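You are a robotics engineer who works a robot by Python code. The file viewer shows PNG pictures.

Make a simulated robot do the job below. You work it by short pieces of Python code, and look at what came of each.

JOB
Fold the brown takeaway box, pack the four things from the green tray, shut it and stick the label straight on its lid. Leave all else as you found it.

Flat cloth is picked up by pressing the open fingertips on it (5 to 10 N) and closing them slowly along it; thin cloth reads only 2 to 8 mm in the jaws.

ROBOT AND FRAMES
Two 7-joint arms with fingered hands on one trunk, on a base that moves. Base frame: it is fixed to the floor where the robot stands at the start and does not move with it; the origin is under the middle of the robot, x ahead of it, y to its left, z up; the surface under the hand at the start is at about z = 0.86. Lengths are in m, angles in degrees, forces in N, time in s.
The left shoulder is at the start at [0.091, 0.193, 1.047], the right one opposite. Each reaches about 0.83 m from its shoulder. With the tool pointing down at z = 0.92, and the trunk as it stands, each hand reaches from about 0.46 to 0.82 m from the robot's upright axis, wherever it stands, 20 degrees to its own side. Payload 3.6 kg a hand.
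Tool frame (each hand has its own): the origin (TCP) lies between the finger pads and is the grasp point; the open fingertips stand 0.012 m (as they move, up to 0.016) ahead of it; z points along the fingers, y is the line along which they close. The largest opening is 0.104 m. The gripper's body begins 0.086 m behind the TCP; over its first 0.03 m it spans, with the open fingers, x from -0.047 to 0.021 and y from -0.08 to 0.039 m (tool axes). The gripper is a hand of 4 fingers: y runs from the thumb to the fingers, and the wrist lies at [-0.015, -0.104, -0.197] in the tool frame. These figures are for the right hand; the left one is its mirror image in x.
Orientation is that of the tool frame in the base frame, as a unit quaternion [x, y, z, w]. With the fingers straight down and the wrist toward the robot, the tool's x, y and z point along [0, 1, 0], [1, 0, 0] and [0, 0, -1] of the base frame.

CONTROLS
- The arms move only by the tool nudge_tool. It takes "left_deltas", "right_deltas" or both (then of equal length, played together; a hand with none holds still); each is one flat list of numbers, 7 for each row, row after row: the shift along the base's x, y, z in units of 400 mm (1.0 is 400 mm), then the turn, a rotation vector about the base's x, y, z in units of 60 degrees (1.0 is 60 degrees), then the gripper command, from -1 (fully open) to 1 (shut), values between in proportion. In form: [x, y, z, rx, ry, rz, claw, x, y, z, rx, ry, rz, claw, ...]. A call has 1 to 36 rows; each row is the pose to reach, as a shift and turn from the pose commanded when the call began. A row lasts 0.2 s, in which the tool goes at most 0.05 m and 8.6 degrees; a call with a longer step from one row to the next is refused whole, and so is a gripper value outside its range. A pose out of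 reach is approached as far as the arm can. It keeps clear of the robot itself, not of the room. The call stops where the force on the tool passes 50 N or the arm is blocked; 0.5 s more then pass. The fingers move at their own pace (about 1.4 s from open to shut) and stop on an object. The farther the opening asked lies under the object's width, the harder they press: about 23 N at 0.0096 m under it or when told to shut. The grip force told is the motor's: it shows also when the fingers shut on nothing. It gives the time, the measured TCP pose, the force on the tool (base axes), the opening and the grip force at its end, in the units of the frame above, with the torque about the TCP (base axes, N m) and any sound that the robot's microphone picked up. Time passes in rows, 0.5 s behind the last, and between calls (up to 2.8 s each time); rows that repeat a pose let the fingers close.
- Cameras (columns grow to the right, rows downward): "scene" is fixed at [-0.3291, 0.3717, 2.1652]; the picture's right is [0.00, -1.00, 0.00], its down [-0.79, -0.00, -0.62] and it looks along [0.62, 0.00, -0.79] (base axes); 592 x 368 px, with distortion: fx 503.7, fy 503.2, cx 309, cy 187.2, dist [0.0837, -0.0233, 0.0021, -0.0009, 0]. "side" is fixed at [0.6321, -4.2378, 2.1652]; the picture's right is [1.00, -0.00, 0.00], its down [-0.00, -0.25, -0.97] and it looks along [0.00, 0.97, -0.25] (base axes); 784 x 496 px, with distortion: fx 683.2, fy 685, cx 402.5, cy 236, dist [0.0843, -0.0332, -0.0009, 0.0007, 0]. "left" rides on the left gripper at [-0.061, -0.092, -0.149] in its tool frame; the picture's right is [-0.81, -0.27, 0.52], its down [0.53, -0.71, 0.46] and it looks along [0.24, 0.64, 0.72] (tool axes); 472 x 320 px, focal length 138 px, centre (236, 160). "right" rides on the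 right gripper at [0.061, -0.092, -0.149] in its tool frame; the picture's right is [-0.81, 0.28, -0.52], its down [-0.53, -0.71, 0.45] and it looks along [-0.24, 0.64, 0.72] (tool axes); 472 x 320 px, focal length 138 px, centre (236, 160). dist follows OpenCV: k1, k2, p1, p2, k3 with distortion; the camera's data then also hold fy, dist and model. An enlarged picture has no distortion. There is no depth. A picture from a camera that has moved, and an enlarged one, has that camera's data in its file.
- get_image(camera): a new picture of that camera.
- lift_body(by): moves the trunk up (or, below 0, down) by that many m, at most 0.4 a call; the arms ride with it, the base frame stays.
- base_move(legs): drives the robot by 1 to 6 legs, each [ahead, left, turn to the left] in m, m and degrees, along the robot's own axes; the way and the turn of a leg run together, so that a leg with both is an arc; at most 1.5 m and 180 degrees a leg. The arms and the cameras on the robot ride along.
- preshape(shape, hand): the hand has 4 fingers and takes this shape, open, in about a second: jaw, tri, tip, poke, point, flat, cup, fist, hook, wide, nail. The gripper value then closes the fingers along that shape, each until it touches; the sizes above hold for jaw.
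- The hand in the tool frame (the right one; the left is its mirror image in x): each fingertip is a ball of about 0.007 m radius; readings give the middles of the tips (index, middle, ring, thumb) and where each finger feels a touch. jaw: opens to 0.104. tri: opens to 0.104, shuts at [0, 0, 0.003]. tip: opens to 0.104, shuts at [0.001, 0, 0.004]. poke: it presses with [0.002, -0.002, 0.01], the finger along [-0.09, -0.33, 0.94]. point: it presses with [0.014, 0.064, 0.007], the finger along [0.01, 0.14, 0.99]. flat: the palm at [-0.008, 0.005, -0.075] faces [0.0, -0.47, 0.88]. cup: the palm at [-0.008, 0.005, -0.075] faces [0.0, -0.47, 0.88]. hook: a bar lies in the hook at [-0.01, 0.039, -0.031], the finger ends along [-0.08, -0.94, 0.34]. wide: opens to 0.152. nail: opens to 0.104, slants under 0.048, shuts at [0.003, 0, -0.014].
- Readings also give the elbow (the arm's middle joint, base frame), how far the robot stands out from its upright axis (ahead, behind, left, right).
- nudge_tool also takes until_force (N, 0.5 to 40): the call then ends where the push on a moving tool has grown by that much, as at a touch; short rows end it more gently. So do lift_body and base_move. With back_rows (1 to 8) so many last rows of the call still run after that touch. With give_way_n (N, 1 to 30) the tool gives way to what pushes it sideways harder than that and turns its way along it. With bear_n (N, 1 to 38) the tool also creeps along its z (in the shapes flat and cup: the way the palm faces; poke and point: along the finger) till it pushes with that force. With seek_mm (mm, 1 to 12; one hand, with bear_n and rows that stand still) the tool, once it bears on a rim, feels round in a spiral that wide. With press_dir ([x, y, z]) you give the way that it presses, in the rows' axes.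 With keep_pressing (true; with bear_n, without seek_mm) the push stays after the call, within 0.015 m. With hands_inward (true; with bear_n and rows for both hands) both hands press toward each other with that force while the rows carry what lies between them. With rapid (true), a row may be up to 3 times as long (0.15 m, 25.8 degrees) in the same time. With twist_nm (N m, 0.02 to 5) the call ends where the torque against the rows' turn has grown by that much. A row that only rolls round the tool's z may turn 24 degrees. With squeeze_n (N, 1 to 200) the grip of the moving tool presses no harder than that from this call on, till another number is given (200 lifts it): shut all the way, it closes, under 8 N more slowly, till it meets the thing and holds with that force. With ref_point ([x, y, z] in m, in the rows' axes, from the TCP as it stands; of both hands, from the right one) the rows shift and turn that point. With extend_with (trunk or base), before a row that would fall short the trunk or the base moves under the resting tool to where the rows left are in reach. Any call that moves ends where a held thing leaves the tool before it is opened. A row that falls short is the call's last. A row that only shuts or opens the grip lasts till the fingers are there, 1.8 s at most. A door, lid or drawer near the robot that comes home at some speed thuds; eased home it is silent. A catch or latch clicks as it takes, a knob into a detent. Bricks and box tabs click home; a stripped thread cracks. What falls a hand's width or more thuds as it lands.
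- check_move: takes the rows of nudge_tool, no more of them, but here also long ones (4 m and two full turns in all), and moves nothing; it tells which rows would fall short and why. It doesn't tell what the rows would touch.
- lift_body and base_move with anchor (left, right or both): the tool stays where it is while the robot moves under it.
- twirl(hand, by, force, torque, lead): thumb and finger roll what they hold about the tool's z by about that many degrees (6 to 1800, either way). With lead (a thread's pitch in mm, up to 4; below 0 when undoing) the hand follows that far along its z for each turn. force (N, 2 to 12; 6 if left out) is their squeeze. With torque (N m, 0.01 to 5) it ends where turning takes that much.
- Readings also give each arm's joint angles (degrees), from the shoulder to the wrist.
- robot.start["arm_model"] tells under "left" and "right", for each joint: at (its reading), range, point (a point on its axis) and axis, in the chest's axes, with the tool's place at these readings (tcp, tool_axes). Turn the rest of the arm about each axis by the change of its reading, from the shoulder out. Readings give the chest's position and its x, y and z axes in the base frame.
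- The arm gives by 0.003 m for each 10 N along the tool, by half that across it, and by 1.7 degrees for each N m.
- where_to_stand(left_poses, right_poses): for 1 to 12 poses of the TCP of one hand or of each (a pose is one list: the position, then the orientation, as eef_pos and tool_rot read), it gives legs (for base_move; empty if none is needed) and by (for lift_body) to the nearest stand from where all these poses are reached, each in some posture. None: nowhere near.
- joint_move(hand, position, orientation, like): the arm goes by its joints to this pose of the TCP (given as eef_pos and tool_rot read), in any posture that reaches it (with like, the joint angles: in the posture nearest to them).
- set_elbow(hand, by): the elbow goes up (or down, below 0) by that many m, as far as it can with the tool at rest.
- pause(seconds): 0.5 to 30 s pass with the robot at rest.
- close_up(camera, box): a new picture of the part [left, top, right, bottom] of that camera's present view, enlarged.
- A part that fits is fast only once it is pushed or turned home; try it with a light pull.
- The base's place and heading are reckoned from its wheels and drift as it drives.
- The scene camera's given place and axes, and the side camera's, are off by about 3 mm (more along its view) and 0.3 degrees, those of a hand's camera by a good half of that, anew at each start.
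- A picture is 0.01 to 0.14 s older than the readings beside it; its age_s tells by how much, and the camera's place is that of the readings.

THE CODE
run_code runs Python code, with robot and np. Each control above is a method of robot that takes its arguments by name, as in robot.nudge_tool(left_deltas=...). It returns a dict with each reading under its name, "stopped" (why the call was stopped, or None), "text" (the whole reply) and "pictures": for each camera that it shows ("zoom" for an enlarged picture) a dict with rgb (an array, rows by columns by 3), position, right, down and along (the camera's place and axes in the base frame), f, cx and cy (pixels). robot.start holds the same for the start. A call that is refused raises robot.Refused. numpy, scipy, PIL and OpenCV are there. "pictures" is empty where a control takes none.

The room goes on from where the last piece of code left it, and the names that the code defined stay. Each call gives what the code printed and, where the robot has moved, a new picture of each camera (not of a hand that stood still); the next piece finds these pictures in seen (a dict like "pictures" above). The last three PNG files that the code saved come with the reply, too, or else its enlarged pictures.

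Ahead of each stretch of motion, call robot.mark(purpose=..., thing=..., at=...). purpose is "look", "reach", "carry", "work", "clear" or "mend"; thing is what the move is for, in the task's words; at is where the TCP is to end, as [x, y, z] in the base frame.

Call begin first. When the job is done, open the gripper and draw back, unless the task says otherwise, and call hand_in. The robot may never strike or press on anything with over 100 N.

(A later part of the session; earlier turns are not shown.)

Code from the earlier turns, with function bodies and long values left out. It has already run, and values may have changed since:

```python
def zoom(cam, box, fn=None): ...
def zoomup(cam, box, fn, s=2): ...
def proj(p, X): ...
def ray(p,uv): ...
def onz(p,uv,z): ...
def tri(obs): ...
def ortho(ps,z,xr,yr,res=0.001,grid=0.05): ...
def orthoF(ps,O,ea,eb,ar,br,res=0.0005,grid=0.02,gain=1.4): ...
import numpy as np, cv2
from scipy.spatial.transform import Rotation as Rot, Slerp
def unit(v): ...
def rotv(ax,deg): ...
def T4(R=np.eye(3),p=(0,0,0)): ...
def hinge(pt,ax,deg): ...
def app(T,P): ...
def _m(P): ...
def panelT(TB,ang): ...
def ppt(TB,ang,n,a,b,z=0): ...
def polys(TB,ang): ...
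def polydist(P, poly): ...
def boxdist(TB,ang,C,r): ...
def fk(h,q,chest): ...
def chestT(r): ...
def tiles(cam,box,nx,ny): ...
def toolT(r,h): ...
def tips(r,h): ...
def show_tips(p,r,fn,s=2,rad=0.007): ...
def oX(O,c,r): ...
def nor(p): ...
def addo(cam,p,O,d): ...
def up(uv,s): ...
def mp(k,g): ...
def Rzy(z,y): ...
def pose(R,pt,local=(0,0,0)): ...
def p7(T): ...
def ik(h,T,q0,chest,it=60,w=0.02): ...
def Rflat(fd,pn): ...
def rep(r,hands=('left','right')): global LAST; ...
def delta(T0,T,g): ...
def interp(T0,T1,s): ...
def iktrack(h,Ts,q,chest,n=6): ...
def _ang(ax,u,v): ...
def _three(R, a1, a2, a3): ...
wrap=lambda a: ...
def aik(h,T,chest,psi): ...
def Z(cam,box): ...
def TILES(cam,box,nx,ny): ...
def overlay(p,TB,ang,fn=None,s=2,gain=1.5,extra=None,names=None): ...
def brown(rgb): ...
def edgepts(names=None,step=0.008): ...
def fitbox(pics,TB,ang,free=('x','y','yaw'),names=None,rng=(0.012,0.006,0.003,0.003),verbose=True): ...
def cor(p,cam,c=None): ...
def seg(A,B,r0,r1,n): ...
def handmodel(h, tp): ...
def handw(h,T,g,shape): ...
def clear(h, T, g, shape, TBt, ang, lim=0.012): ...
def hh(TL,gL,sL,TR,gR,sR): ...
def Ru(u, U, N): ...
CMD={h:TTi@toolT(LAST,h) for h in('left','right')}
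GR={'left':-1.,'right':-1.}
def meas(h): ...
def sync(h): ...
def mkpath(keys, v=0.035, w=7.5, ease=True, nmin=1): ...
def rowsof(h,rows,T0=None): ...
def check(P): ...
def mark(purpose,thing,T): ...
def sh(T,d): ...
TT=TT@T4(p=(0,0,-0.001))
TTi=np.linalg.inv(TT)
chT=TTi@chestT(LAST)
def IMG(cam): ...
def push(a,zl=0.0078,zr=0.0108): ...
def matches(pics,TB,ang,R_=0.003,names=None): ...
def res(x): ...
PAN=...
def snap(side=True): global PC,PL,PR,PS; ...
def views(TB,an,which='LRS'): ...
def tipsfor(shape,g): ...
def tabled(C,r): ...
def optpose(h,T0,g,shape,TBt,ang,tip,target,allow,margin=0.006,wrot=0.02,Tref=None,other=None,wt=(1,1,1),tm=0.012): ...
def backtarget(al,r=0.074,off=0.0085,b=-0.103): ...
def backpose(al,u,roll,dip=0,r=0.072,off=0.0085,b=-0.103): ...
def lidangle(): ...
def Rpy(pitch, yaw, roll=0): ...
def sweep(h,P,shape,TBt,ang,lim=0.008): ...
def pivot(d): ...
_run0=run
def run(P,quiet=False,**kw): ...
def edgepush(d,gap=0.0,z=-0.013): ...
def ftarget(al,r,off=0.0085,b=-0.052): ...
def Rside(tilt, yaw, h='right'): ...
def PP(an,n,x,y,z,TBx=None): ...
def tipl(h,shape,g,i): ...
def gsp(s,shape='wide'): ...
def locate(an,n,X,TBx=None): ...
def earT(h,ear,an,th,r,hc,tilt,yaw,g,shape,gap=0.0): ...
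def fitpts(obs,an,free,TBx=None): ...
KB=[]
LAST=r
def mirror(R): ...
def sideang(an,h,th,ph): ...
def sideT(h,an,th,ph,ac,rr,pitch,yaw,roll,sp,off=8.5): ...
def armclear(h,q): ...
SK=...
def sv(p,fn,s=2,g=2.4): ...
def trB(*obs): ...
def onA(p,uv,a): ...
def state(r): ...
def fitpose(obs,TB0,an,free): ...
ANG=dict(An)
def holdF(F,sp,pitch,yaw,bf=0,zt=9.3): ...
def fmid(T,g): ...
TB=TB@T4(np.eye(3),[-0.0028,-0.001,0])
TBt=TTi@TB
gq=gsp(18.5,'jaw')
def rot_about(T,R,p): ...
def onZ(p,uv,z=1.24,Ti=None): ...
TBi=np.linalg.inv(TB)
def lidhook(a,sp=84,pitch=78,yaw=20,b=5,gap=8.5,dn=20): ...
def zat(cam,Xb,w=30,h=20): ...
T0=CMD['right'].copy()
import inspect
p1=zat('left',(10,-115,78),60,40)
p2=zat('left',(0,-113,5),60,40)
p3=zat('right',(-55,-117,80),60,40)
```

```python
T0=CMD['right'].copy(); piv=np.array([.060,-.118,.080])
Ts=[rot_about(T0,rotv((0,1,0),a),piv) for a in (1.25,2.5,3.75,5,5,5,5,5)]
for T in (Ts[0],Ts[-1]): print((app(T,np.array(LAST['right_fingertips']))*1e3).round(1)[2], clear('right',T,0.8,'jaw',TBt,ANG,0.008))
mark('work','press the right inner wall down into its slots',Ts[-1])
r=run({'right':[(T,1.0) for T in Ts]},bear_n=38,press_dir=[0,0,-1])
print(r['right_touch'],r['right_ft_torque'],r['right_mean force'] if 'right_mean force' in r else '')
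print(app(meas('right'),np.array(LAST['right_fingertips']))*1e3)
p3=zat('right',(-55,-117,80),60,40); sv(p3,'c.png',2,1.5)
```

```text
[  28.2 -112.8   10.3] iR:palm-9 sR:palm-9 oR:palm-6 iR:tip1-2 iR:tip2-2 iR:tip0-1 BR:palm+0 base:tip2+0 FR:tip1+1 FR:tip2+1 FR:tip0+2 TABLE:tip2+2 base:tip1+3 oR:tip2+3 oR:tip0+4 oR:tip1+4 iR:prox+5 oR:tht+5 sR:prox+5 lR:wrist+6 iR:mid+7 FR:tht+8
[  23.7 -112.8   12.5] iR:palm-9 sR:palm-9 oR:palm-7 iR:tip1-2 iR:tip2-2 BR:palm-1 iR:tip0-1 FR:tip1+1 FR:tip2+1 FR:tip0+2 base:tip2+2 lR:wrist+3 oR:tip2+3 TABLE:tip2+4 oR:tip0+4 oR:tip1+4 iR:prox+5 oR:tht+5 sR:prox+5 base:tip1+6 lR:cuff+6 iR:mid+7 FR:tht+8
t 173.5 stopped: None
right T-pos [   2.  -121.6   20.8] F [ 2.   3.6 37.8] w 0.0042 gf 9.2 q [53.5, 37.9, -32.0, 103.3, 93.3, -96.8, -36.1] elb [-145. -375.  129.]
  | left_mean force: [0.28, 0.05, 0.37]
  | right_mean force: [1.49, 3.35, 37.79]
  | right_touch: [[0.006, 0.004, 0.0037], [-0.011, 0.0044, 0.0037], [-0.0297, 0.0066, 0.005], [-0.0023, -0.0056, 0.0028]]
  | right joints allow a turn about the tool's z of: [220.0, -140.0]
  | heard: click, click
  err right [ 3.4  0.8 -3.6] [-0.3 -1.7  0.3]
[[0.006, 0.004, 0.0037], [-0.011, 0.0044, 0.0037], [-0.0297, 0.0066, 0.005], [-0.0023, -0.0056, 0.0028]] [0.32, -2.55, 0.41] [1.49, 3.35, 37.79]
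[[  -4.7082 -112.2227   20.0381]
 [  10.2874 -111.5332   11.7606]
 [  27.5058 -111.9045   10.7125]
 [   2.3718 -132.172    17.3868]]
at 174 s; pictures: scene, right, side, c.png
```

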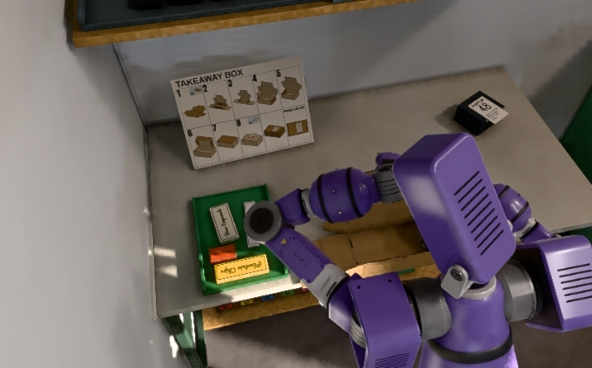

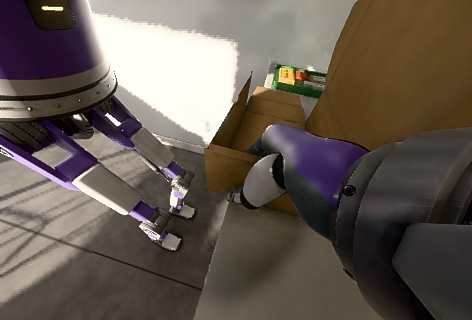

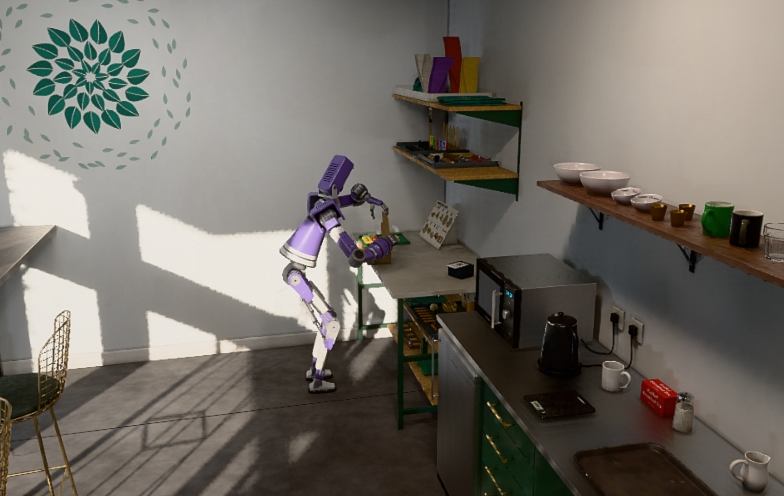

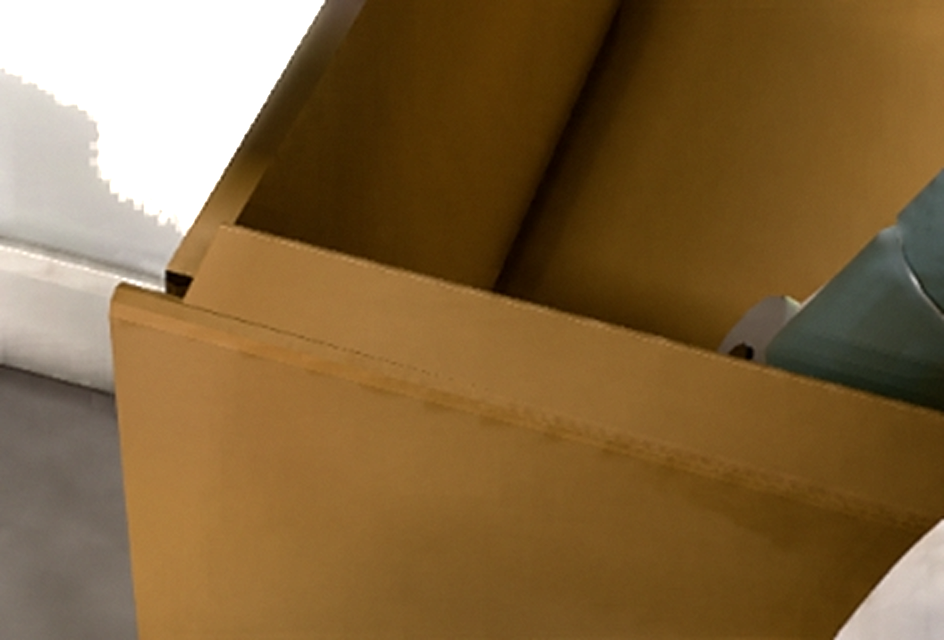

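```python
ANG.update(sR=90,iR=90)
print(KB)
KF=[(-6,58,25,60),(15,57,22,60),(40,54,17,63),(65,51,12,68),(90,48,8,70),(110,46,4,66),(130,45,2,55),(150,44,2,40),(168,43,2,27)]
qL=np.array(LAST['left_joint angles'],float)
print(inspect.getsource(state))
for first in ('BL','FL'):
    print('--- first',first)
    for ear in ([first]+[e for e in('BL','FL') if e!=first]):
        an=dict(ANG)
        if ear!=first: an[first]=85
        for th,r_,yaw,sp in (KF if ear=='FL' else KB):
            g=gsp(sp,'jaw'); T,a=earT('left',ear,an,th,r_,39 if ear=='FL' else 48,13 if ear=='FL' else 11,yaw,g,'jaw')
            print(ear,th,(T[:3,3]*1e3).round(),clear('left',T,g,'jaw',TBt,a,0.008))
```

```text
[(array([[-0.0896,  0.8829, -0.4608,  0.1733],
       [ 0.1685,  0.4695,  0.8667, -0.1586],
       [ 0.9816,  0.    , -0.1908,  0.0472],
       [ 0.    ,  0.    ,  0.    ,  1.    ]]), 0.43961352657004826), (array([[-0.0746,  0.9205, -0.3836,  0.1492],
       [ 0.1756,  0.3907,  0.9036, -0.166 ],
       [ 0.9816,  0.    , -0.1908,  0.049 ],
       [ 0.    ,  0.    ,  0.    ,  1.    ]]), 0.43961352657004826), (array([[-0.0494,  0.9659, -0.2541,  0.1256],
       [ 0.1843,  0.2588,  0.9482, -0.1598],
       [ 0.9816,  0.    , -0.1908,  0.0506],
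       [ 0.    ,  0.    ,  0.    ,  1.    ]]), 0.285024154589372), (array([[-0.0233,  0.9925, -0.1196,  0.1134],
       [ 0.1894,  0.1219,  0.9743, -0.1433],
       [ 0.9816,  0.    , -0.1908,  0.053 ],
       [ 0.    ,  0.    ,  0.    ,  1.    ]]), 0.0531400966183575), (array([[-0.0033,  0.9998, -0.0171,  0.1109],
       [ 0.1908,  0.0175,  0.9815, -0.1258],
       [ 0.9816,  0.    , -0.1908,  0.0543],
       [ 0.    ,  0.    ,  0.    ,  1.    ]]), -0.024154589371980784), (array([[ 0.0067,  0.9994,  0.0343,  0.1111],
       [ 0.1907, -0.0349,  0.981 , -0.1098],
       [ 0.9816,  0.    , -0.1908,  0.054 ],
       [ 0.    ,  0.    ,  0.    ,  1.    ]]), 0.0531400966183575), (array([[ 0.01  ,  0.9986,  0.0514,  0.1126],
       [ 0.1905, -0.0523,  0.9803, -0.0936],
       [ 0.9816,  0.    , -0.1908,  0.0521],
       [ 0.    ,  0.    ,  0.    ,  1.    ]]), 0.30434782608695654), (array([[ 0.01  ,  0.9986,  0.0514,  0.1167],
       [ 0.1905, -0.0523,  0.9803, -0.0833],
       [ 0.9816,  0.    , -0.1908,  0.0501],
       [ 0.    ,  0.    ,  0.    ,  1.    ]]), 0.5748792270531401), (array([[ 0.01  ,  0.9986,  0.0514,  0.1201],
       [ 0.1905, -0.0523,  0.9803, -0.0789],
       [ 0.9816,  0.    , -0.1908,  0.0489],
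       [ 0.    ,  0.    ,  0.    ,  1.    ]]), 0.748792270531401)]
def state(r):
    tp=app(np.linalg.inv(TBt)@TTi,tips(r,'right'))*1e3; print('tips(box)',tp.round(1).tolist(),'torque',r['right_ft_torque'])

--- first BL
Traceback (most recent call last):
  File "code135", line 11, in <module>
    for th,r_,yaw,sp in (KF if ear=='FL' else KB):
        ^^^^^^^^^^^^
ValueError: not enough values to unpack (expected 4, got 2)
at 174 s; pictures: none, as the robot has not moved
```

```python
KBk=[(-20,58,-28,44),(5,57,-23,44),(35,54,-15,52),(65,51,-7,64),(90,48,-1,68),(112,46,2,64),(135,44,3,51),(155,42,3,37),(168,41,3,28)]
for first in ('BL','FL'):
    print('--- first',first)
    for ear in ([first]+[e for e in('BL','FL') if e!=first]):
        an=dict(ANG)
        if ear!=first: an[first]=85
        for th,r_,yaw,sp in (KF if ear=='FL' else KBk):
            g=gsp(sp,'jaw'); T,a=earT('left',ear,an,th,r_,39 if ear=='FL' else 48,13 if ear=='FL' else 11,yaw,g,'jaw')
            print(ear,th,(T[:3,3]*1e3).round(),clear('left',T,g,'jaw',TBt,a,0.008))
snap(); views(TB,ANG,'LSC')
```

```text
--- first BL
BL -20 [166. 163.  50.] TRAY:wrist-11 BL:thm-1 BL:tht-1
BL 5 [142. 170.  50.] TRAY:wrist-11 BL:tht+0 BL:thm+4
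BL 35 [119. 164.  50.] TRAY:wrist-11 BL:tht+0
BL 65 [107. 147.  50.] TRAY:wrist-11 BL:tht+0
BL 90 [104. 130.  50.] TRAY:wrist-8 BL:tht+0
BL 112 [104. 114.  50.] TRAY:wrist-3 BL:tht+0
BL 135 [106.  98.  50.] BL:tht+0 TRAY:wrist+2 B:tip0+6 B:tip1+6 B:tip2+6
BL 155 [111.  87.  50.] BL:tht+0 B:tip0+4 B:tip1+4 B:tip2+4 TRAY:wrist+5
BL 168 [116.  83.  50.] BL:tht+0 B:tip2+3 B:tip0+4 B:tip1+4 TRAY:wrist+6 BL:thm+7
FL -6 [-81. 164.  52.] FL:mid-5 FL:tip1-2 FL:tip0-1 FL:tip2+1
FL 15 [-61. 166.  52.] FL:tip0+0 FL:mid+1 FL:tip1+2 FL:tip2+6
FL 40 [-42. 160.  52.] FL:tip0+0 FL:tip1+3 FL:mid+7
FL 65 [-29. 145.  52.] FL:tip0+0 FL:tip1+3
FL 90 [-23. 127.  52.] FL:tip0+0 FL:tip1+3
FL 110 [-22. 114.  52.] FL:tip0+0 FL:tip1+3
FL 130 [-22.  98.  52.] FL:tip0+0 FL:tip1+3 F:thm+5 F:tht+6 FL:thm+6
FL 150 [-25.  85.  52.] FL:tip0+0 F:tht+2 FL:tip1+2 F:thm+3 FL:thm+5 FL:tip2+6
FL 168 [-31.  77.  52.] FL:tip0+0 FL:tip1+1 F:tht+2 FL:tip2+2 F:thm+4
--- first FL
FL -6 [-81. 164.  52.] FL:mid-5 FL:tip1-2 FL:tip0-1 FL:tip2+1
FL 15 [-61. 166.  52.] FL:tip0+0 FL:mid+1 FL:tip1+2 FL:tip2+6
FL 40 [-42. 160.  52.] FL:tip0+0 FL:tip1+3 FL:mid+7
FL 65 [-29. 145.  52.] FL:tip0+0 FL:tip1+3
FL 90 [-23. 127.  52.] FL:tip0+0 FL:tip1+3
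FL 110 [-22. 114.  52.] FL:tip0+0 FL:tip1+3
FL 130 [-22.  98.  52.] FL:tip0+0 FL:tip1+3 F:thm+5 F:tht+6 FL:thm+6
FL 150 [-25.  85.  52.] FL:tip0+0 F:tht+2 FL:tip1+2 F:thm+3 FL:thm+5 FL:tip2+6
FL 168 [-31.  77.  52.] FL:tip0+0 FL:tip1+1 F:tht+2 FL:tip2+2 F:thm+4
BL -20 [166. 163.  50.] TRAY:wrist-11 BL:thm-1 BL:tht-1
BL 5 [142. 170.  50.] TRAY:wrist-11 BL:tht+0 BL:thm+4
BL 35 [119. 164.  50.] TRAY:wrist-11 BL:tht+0
BL 65 [107. 147.  50.] TRAY:wrist-11 BL:tht+0
BL 90 [104. 130.  50.] TRAY:wrist-8 BL:tht+0
BL 112 [104. 114.  50.] TRAY:wrist-3 BL:tht+0
BL 135 [106.  98.  50.] BL:tht+0 TRAY:wrist+2 B:tip0+6 B:tip1+6 B:tip2+6
BL 155 [111.  87.  50.] BL:tht+0 B:tip0+4 B:tip1+4 B:tip2+4 TRAY:wrist+5
BL 168 [116.  83.  50.] BL:tht+0 B:tip2+3 B:tip0+4 B:tip1+4 TRAY:wrist+6 BL:thm+7
at 174 s; pictures: a.png, b.png, c.png
```

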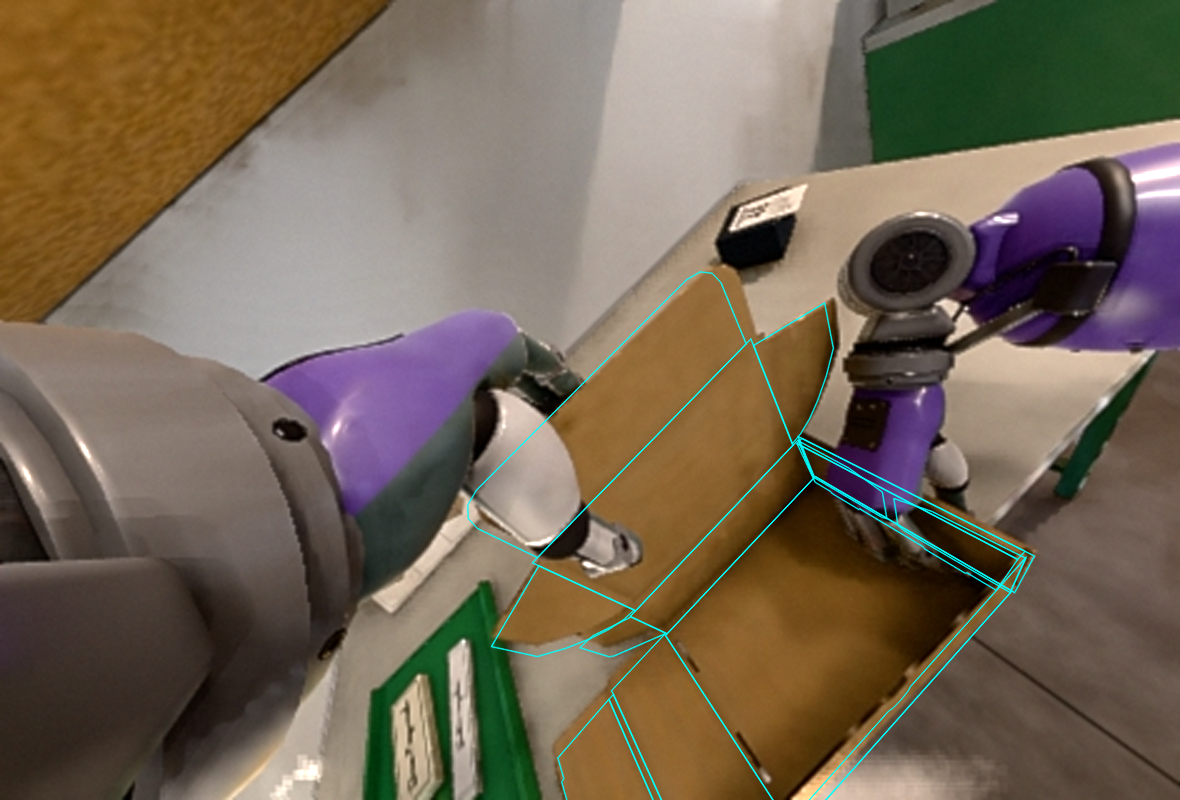

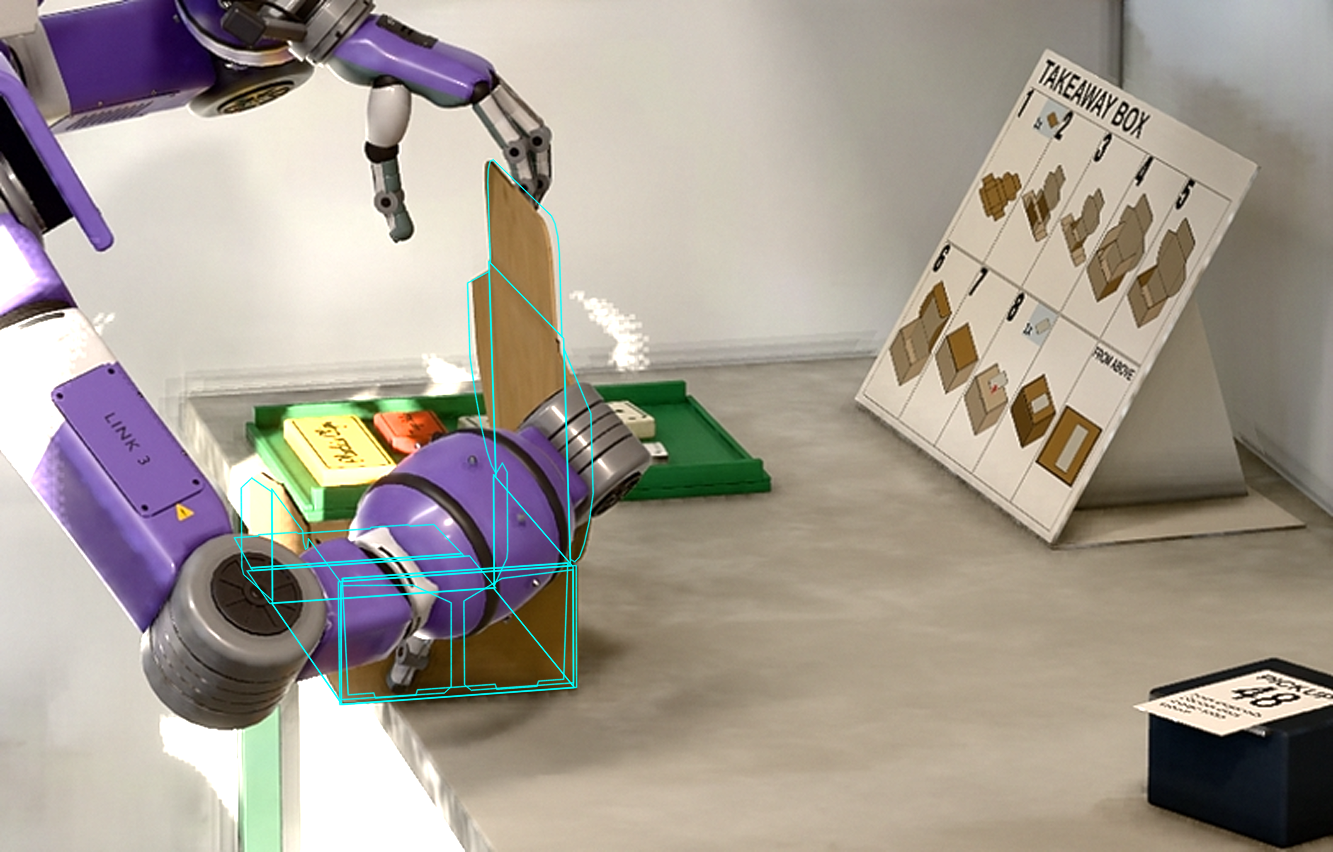

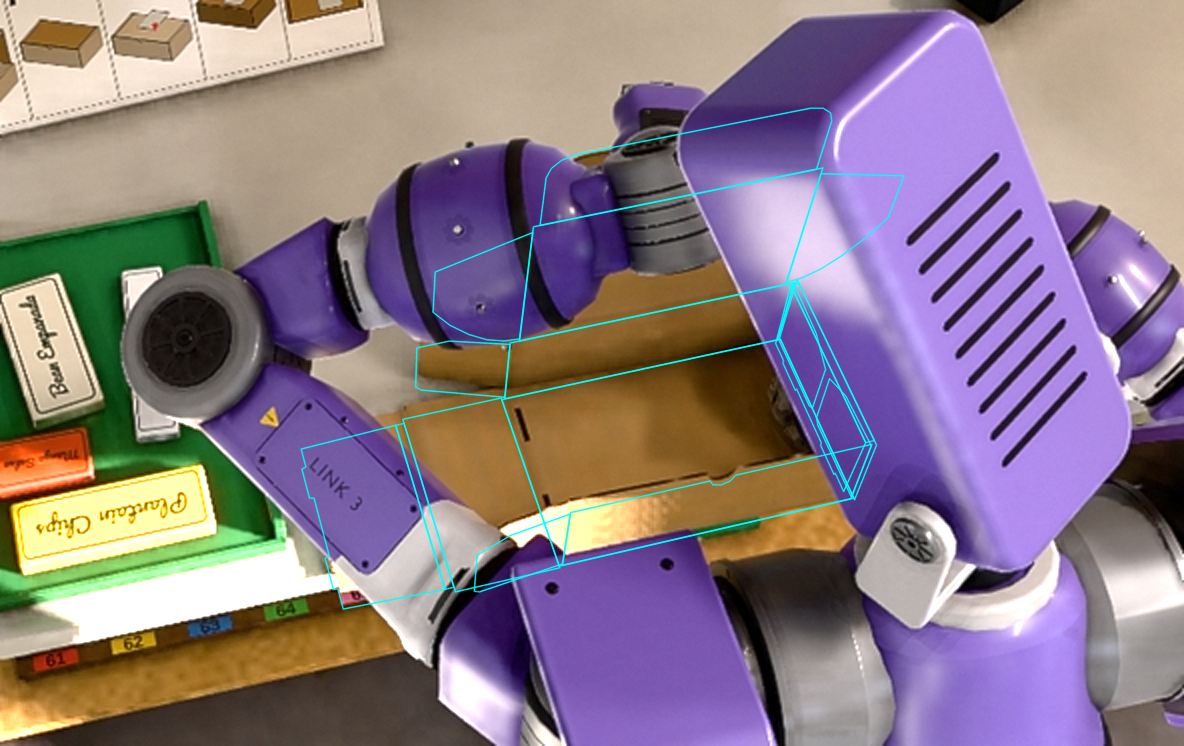

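```python
PC2=Z('scene',[325,205,425,268]); overlay(PC2,TB,ANG,'a.png',s=2); sv(PC2,'b.png',2,1.5)
PS2=Z('side',[352,228,392,268]); overlay(PS2,TB,ANG,'c.png',s=1.7)
```

```text
at 174 s; pictures: a.png, b.png, c.png
```

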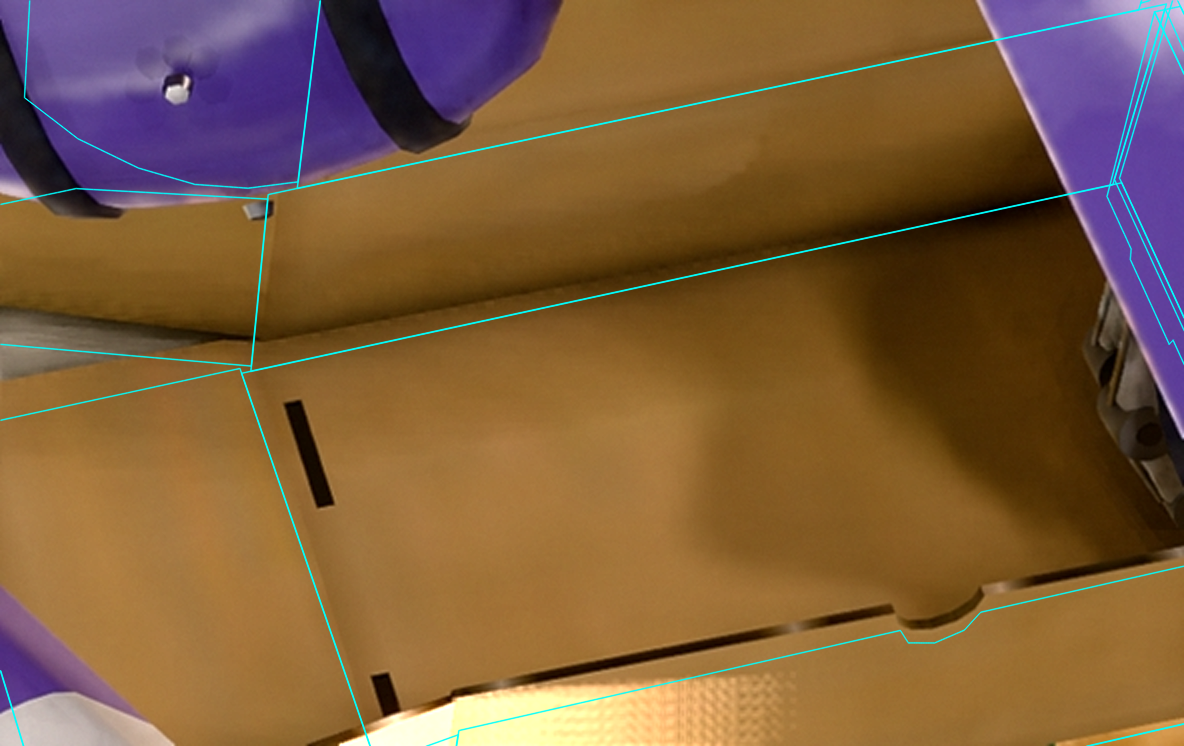

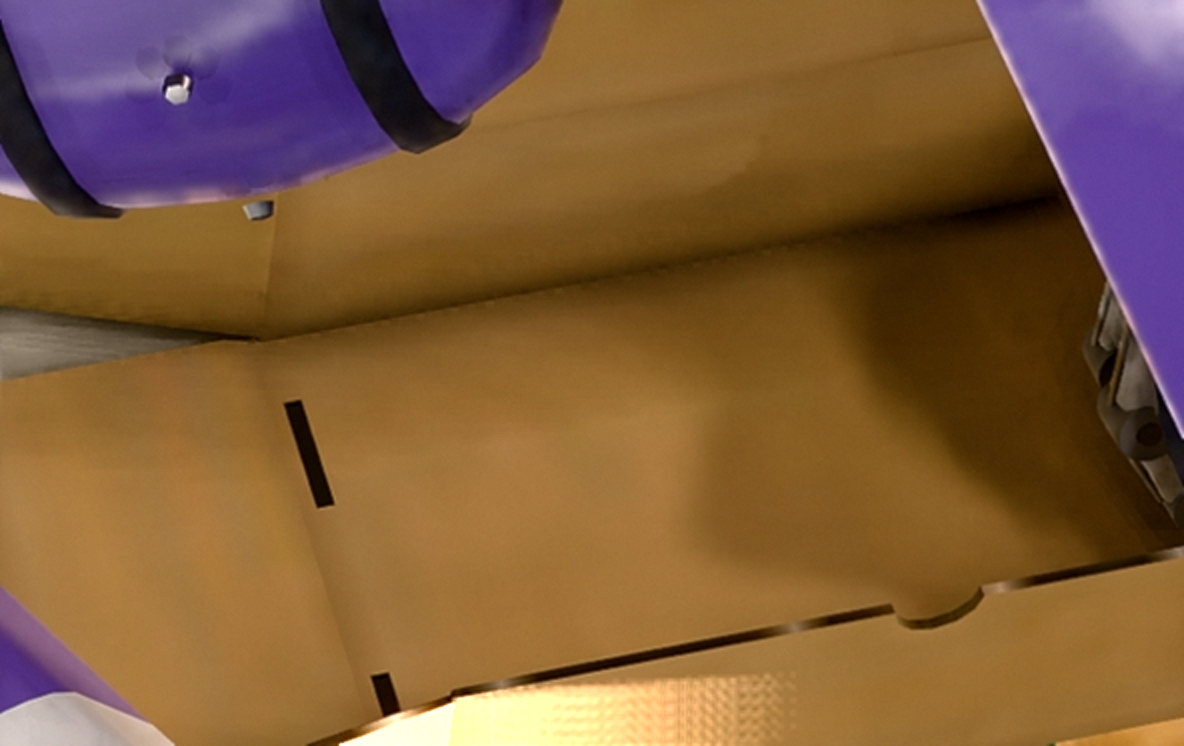

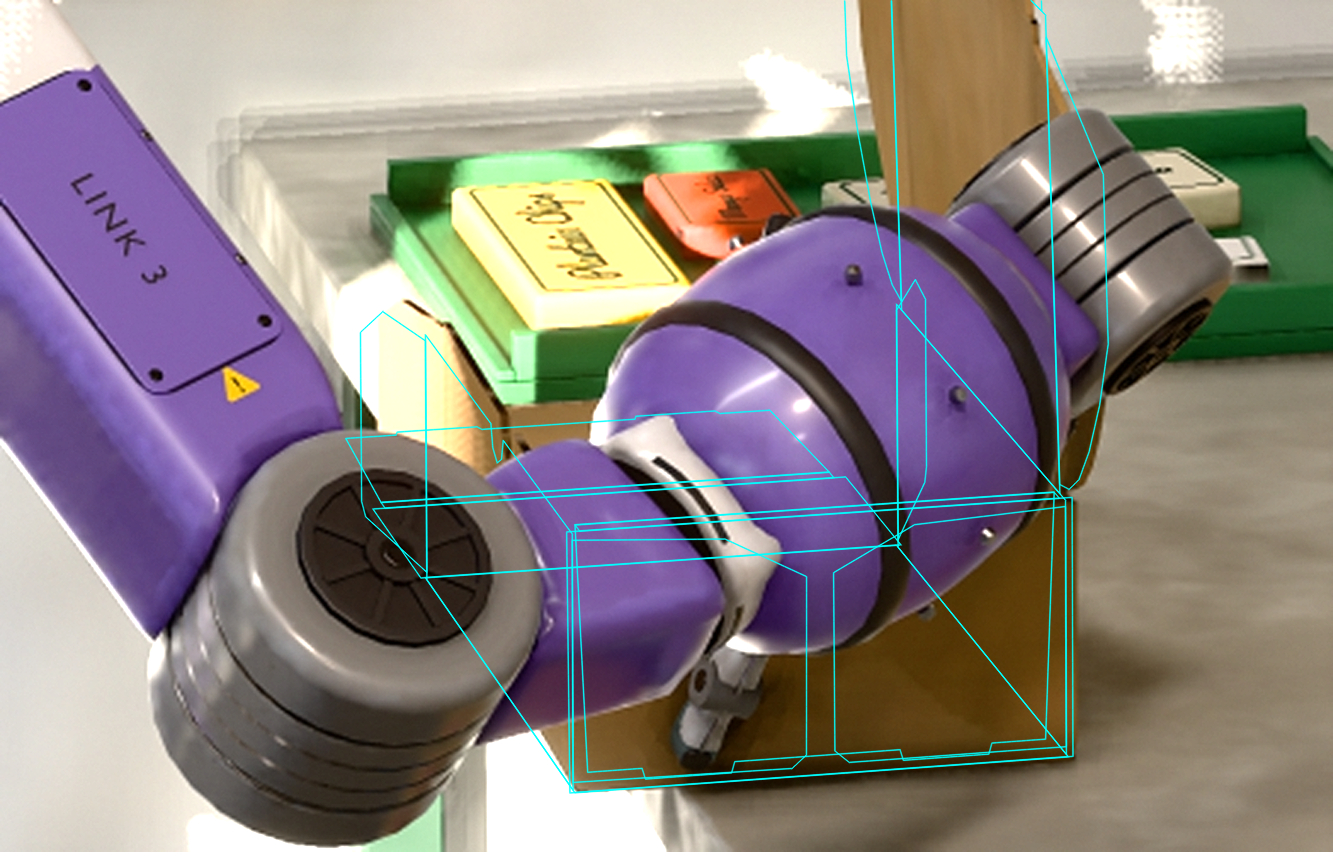

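```python
print(PAN['F'][3]); print(PAN['base'][3])
k=2/1.7
obs=[(PC2,'base',(76.9,117.7,1.2),(258,340)),(PC2,'F',(-157.9,117.65,0),(455,692)),
(PC2,'base',[(76.9,0,1.2),(76.9,100,1.2)],(960,213)),
(PC2,'F',[(-157.9,0,0),(-157.9,100,0)],(1150,557)),
(PC2,'base',[(0,113.7,1.2),(50,113.7,1.2)],(293,402)),(PC2,'base',[(0,113.7,1.2),(50,113.7,1.2)],(383,676)),
(PC2,'oL',[(78.4,130,1.2),(78.4,200,1.2)],(10,379)),
(PS2,'F',(-157.9,117.65,0),(443*k,323*k)),(PS2,'oR',(78.4,-120.1,-1.2),(1077*k,756*k)),(PS2,'oR',(-78.4,-120.1,-1.2),(577*k,790*k))]
T1,a1=fitpose(obs,TB,ANG,('x','y','yaw','roll','F'))
T1,a1=fitpose(obs,TB,ANG,('x','y','yaw','F'))
T2,a2=fitbox([PL,PR,PS,PC],T1,a1,free=('x','y','yaw','roll','F','B','lid','FL','BL','lL','lR','lF'),rng=(0.006,0.004,0.003))
print((TTi@T2)[:3,3]*1e3,np.degrees(Rot.from_matrix((TTi@T2)[:3,:3]).as_rotvec()),a2)
views(T2,a2,'LRC')
```

```text
[(np.float64(-76.94502752897755), np.float64(-117.6514291894689)), (np.float64(-76.94502752897755), np.float64(117.6514291894689)), (np.float64(-157.86141131751523), np.float64(117.6514291894689)), (np.float64(-157.86141131751523), np.float64(9.92839064890033)), (np.float64(-150.91153786328502), np.float64(6.9498734542302305)), (np.float64(-147.9330206686149), np.float64(0.0)), (np.float64(-150.91153786328502), np.float64(-6.9498734542302305)), (np.float64(-157.86141131751523), np.float64(-9.92839064890033)), (np.float64(-157.86141131751523), np.float64(-117.6514291894689))]
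[(np.float64(-76.94502752897755), np.float64(-120.13352685169399)), (np.float64(-76.94502752897755), np.float64(120.13352685169399)), (np.float64(76.94502752897755), np.float64(120.13352685169399)), (np.float64(76.94502752897755), np.float64(-120.13352685169399))]
{'F': np.float64(90.9)} pos [46.  -3.3  1. ] rot [ 0.5   0.   -0.78] res [-0.3  0.1 -0.8  1.5  1.2 -0.8 -0.1 -0.7 -0.7  1.9  2.3  0.8  2.4 -0.9  2. ]
{'F': np.float64(90.7)} pos [46.2 -3.7  1. ] rot [ 0.    0.   -0.93] res [ 0.2  0.2 -1.4  1.9  1.5 -0.8  0.2 -0.6 -1.   2.1  3.1  0.9  1.5 -1.   1.1]
n 719 med 1.95 {'x': np.float64(-0.09), 'y': np.float64(0.13), 'yaw': np.float64(0.68), 'roll': np.float64(1.48), 'F': np.float64(-0.33), 'B': np.float64(1.09), 'lid': np.float64(1.09), 'FL': np.float64(-10.6), 'BL': np.float64(-1.06), 'lL': np.float64(-0.93), 'lR': np.float64(-3.59), 'lF': np.float64(-1.56)} {np.str_('lR'): 36, np.str_('oL'): 39, np.str_('B'): 47, np.str_('BR'): 32, np.str_('sL'): 11, np.str_('lid'): 28, np.str_('FL'): 2, np.str_('base'): 75, np.str_('lF'): 55, np.str_('lL'): 69, np.str_('sR'): 14, np.str_('F'): 76, np.str_('iL'): 43, np.str_('FR'): 37, np.str_('iR'): 52, np.str_('oR'): 66, np.str_('BL'): 37}
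[46.1322 -3.5714  1.    ] [ 1.4814 -0.0121 -0.2546] {'B': np.float64(91.08505776019044), 'BL': np.float64(-21.059607563810467), 'BR': 90, 'F': np.float64(90.37245330011676), 'FL': np.float64(-16.602389681992996), 'FR': 90, 'lid': np.float64(2.594267408306301), 'oR': 90, 'sR': 90, 'iR': 90, 'lL': np.float64(-0.9252426521119752), 'lR': np.float64(-3.5938788788970375), 'lF': np.float64(-1.5644672178568209)}
at 174 s; pictures: a.png, b.png, c.png
```

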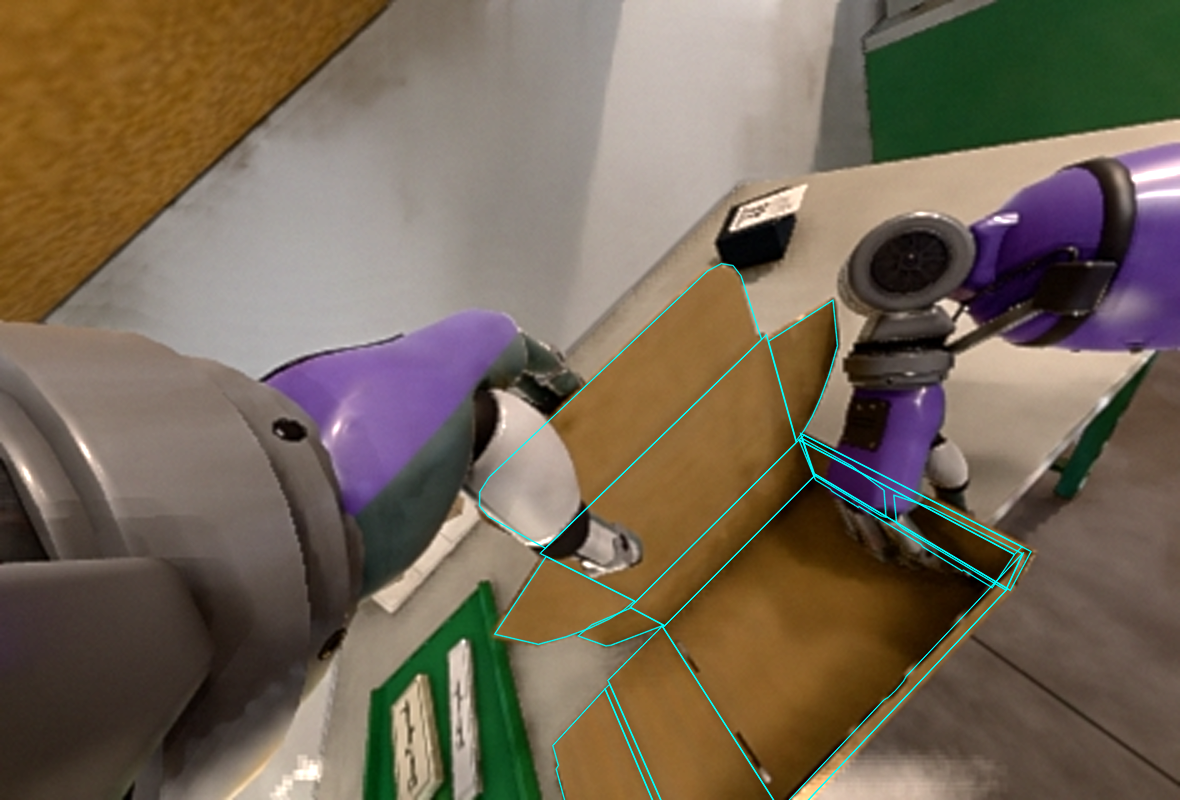

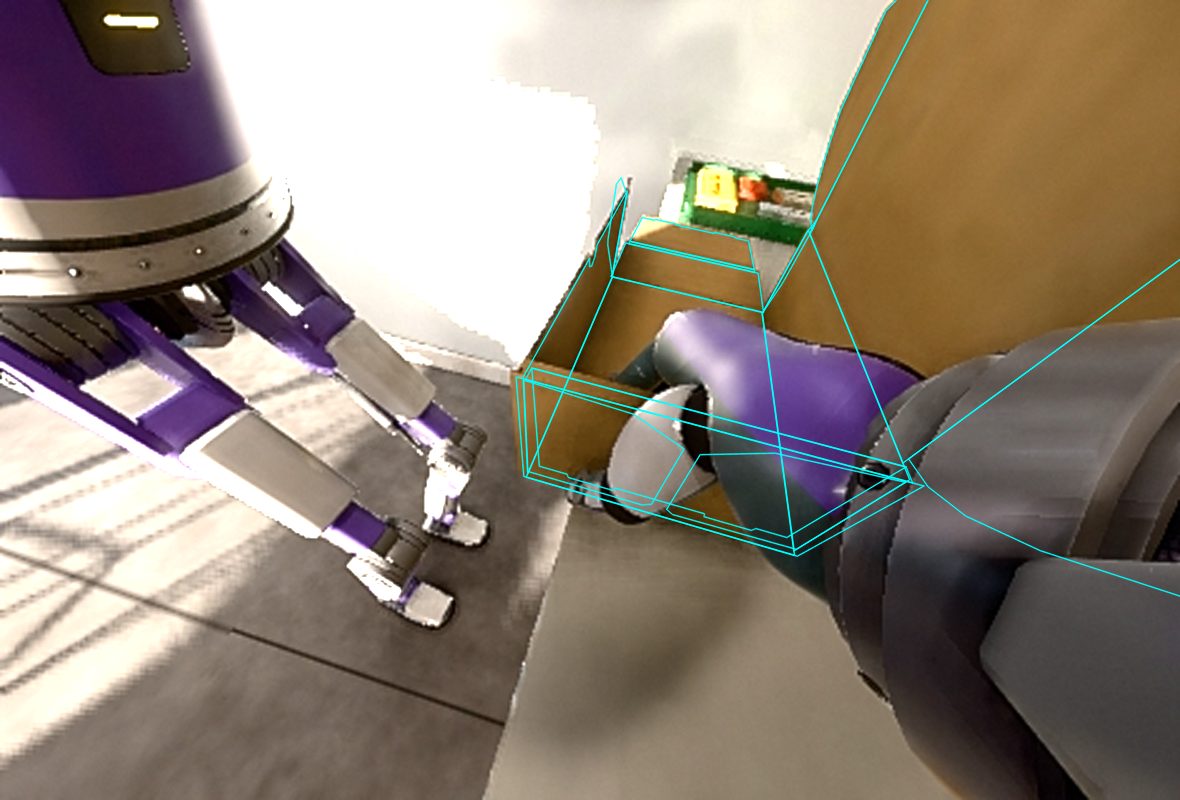

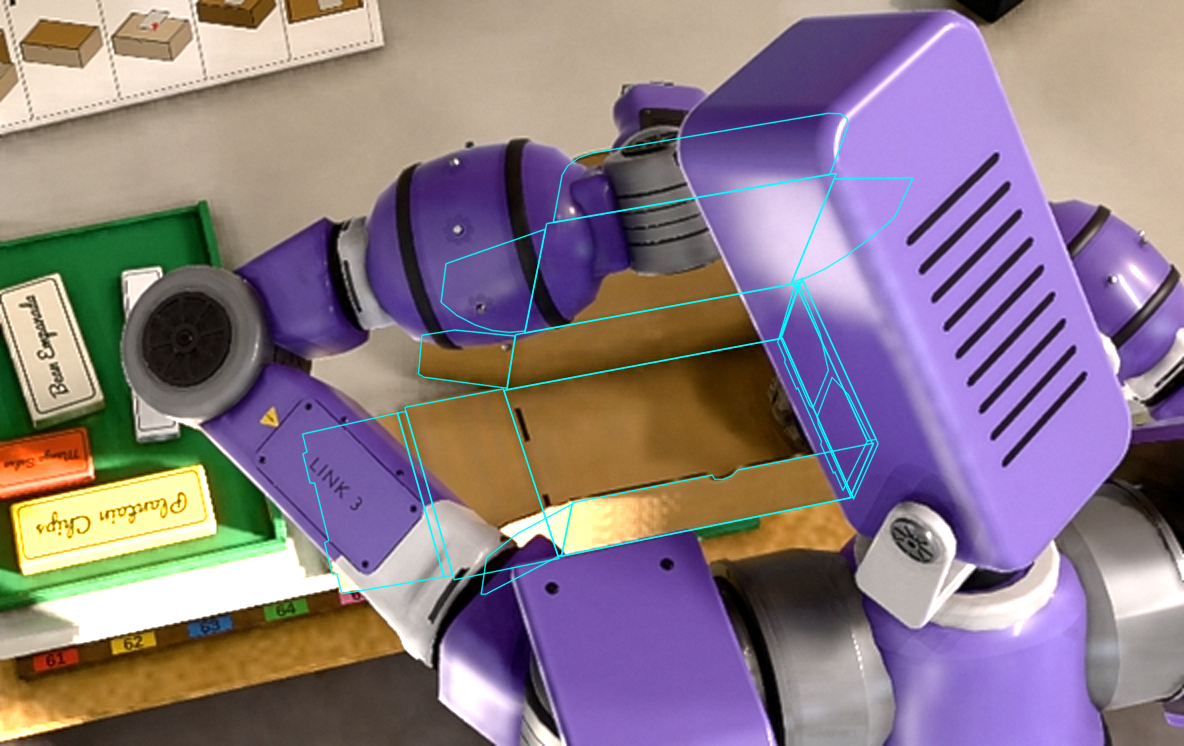

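```python
T2,a2=fitbox([PL,PR,PS,PC],T1,a1,free=('x','y','z','yaw','roll','F','B','lid','BL','lL','lR','lF'),rng=(0.006,0.004,0.003))
print((TTi@T2)[:3,3]*1e3,np.degrees(Rot.from_matrix((TTi@T2)[:3,:3]).as_rotvec()))
def setTB(T):
    global TB,TBt,TBi
    TB=T; TBt=TTi@T; TBi=np.linalg.inv(T)
setTB(TT@T4(rotv((0,0,1),-0.6),np.array([.0455,-.0035,.001])))
ANG.update(F=90.5,B=90.5,lid=2,BL=-20,FL=-6)
def armtray(h,q):
    C,rad=armclear(h,q); qd=np.maximum(0,np.maximum([0.02,0.31,0]-C,C-[0.37,0.56,0.032])); dt=np.linalg.norm(qd,axis=1)-rad
    tb=np.where(C[:,0]>0,C[:,2],np.hypot(C[:,0],np.clip(C[:,2],0,None)))-rad
    return 'tray %d table %d bmax %d'%(dt.min()*1e3,tb.min()*1e3,(C[:,1]+rad).max()*1e3)
tilt=19;hc=48
KBl=[(earT('left','BL',ANG,th,r_,hc,tilt,yaw,gsp(sp,'jaw'),'jaw')[0],gsp(sp,'jaw')) for th,r_,yaw,sp in KBk]
g0=KBl[0][1]
L0=CMD['left']; print((L0[:3,3]*1e3).round(),GR['left'])
k0=sh(L0,(0.012,0.02,0.04))
k1=pose(interp(L0,KBl[0][0],0.35)[:3,:3],(0.15,0.14,0.31))
k2=pose(interp(L0,KBl[0][0],0.7)[:3,:3],(0.205,0.205,0.2))
k3=pose(Rside(24,-27,'left'),(0.205,0.185,0.085))
k4=sh(KBl[0][0],(0.014,0.006,0.002))
P=mkpath({'left':[(k0,GR['left']),(k1,0.0),(k2,g0),(k3,g0),(k4,g0)]},v=[0.025,0.04,0.045,0.04,0.02])
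sweep('left',P,'jaw',TBt,ANG,0.012); check(P)
tr=iktrack('left',[T for T,g in P['left']]+[T for T,g in KBl],np.array(LAST['left_joint angles'],float),chT,n=2)
for i,(q,e,pts) in enumerate(tr): print(i,q.round(),np.round(e,3),(pts[3]*1e3).round(),armtray('left',q))
for (T,g),k_ in zip(KBl,KBk): print(k_[0],clear('left',T,g,'jaw',TBt,dict(ANG,BL=k_[0]),0.012))
```

```text
n 730 med 1.55 {'x': np.float64(-0.9), 'y': np.float64(-0.35), 'z': np.float64(2.06), 'yaw': np.float64(0.66), 'roll': np.float64(1.24), 'F': np.float64(0.9), 'B': np.float64(0.32), 'lid': np.float64(1.79), 'BL': np.float64(-1.01), 'lL': np.float64(-0.44), 'lR': np.float64(-2.33), 'lF': np.float64(0.18)} {np.str_('lR'): 37, np.str_('oL'): 37, np.str_('B'): 49, np.str_('BR'): 31, np.str_('sL'): 11, np.str_('lid'): 25, np.str_('FL'): 3, np.str_('base'): 80, np.str_('lF'): 56, np.str_('lL'): 71, np.str_('sR'): 16, np.str_('F'): 72, np.str_('iL'): 38, np.str_('FR'): 41, np.str_('iR'): 56, np.str_('oR'): 73, np.str_('BL'): 34}
[45.3091 -4.0388  3.0645] [ 1.2393 -0.0101 -0.2734]
[ 81.  25. 285.] -0.33333333333333326
  row 0 lF:tip0+0 lF:mid+4 lF:tip1+6 lF:tip2+11
  row 16 BL:tht+11
17 rows: ['every row is in reach']
0 [ 114.   36.  -58.  134.   63. -100.   69.] 0.0 [-13. 352. 350.] tray 259 table 290 bmax 412
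1 [ 116.   37.  -56.  132.   66. -100.   66.] 0.0 [-17. 357. 360.] tray 270 table 300 bmax 417
2 [115.  39. -54. 131.  67. -98.  63.] 0.0 [-24. 368. 358.] tray 268 table 298 bmax 428
3 [111.  45. -50. 128.  70. -93.  58.] 0.0 [-41. 392. 341.] tray 255 table 283 bmax 452
4 [105.  51. -45. 124.  76. -85.  51.] 0.0 [-67. 419. 323.] tray 243 table 269 bmax 478
5 [ 99.  56. -41. 117.  85. -79.  43.] 0.0 [-89. 437. 308.] tray 236 table 260 bmax 496
6 [ 95.  58. -39. 110.  92. -75.  35.] 0.0 [-101.  444.  298.] tray 231 table 254 bmax 503
7 [ 90.  58. -37. 102.  98. -72.  26.] 0.0 [-108.  446.  283.] tray 222 table 243 bmax 506
8 [ 84.  57. -36.  93. 105. -71.  17.] 0.0 [-110.  443.  266.] tray 208 table 228 bmax 503
9 [ 80.  55. -35.  84. 111. -71.   8.] 0.0 [-108.  436.  248.] tray 191 table 210 bmax 495
10 [ 76.  53. -35.  78. 115. -72.   3.] 0.0 [-107.  427.  231.] tray 170 table 194 bmax 487
11 [ 72.  49. -34.  72. 118. -73.  -3.] 0.0 [-104.  415.  211.] tray 133 table 165 bmax 474
12 [ 70.  45. -34.  64. 121. -74.  -8.] 0.0 [-98. 398. 192.] tray 95 table 127 bmax 464
13 [ 69.  41. -35.  58. 122. -76. -12.] 0.0 [-91. 382. 180.] tray 67 table 99 bmax 455
14 [ 68.  39. -34.  54. 124. -77. -15.] 0.0 [-89. 372. 171.] tray 49 table 81 bmax 448
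15 [ 66.  38. -34.  55. 125. -77. -16.] 0.0 [-95. 369. 161.] tray 34 table 66 bmax 443
16 [ 64.  38. -34.  56. 125. -76. -16.] 0.0 [-99. 369. 157.] tray 29 table 61 bmax 440
17 [ 61.  40. -33.  62. 126. -74. -14.] 0.0 [-114.  378.  152.] tray 25 table 57 bmax 440
18 [ 51.  46. -30.  75. 128. -65. -11.] 0.0 [-157.  405.  148.] tray 24 table 56 bmax 465
19 [ 39.  52. -25.  90. 129. -50.  -7.] 0.0 [-205.  429.  150.] tray 33 table 63 bmax 488
20 [ 30.  55. -24. 102. 127. -35.  -3.] 0.0 [-235.  441.  156.] tray 50 table 70 bmax 500
21 [ 28.  57. -27. 109. 122. -22.   3.] 0.0 [-245.  447.  162.] tray 64 table 79 bmax 506
22 [ 31.  59. -34. 112. 117. -13.  10.] 0.0 [-238.  451.  169.] tray 69 table 83 bmax 510
23 [ 38.  61. -44. 113. 112.  -6.  17.] 0.0 [-221.  453.  179.] tray 68 table 84 bmax 513
24 [ 45.  61. -53. 113. 109.  -2.  21.] 0.0 [-205.  453.  186.] tray 64 table 82 bmax 513
25 [ 49.  61. -57. 113. 109.  -1.  22.] 0.0 [-196.  452.  189.] tray 62 table 81 bmax 512
-20 BL:thm-2 BL:tht-1
5 BL:tht+0 BL:thm+4
35 BL:tht+0 BL:thm+10
65 BL:tht+0
90 BL:tht+0
112 BL:tht+0 B:tip0+10 B:tip1+10 B:tip2+10 BL:tip2+10 BL:tip1+11
135 BL:tht+0 B:tip2+5 B:tip0+6 B:tip1+6 BL:tip2+9 B:mid+12
155 BL:tht+0 B:tip2+3 B:tip0+4 B:tip1+4 BL:thm+10 B:mid+11 BL:tip2+11
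168 BL:tht+0 B:tip1+3 B:tip2+3 B:tip0+4 BL:thm+7 B:tht+8 BL:tip2+8 BL:tip1+10 B:thm+11 lL:palm+11 B:mid+12 BL:tip0+12
at 174 s; pictures: scene, side
```

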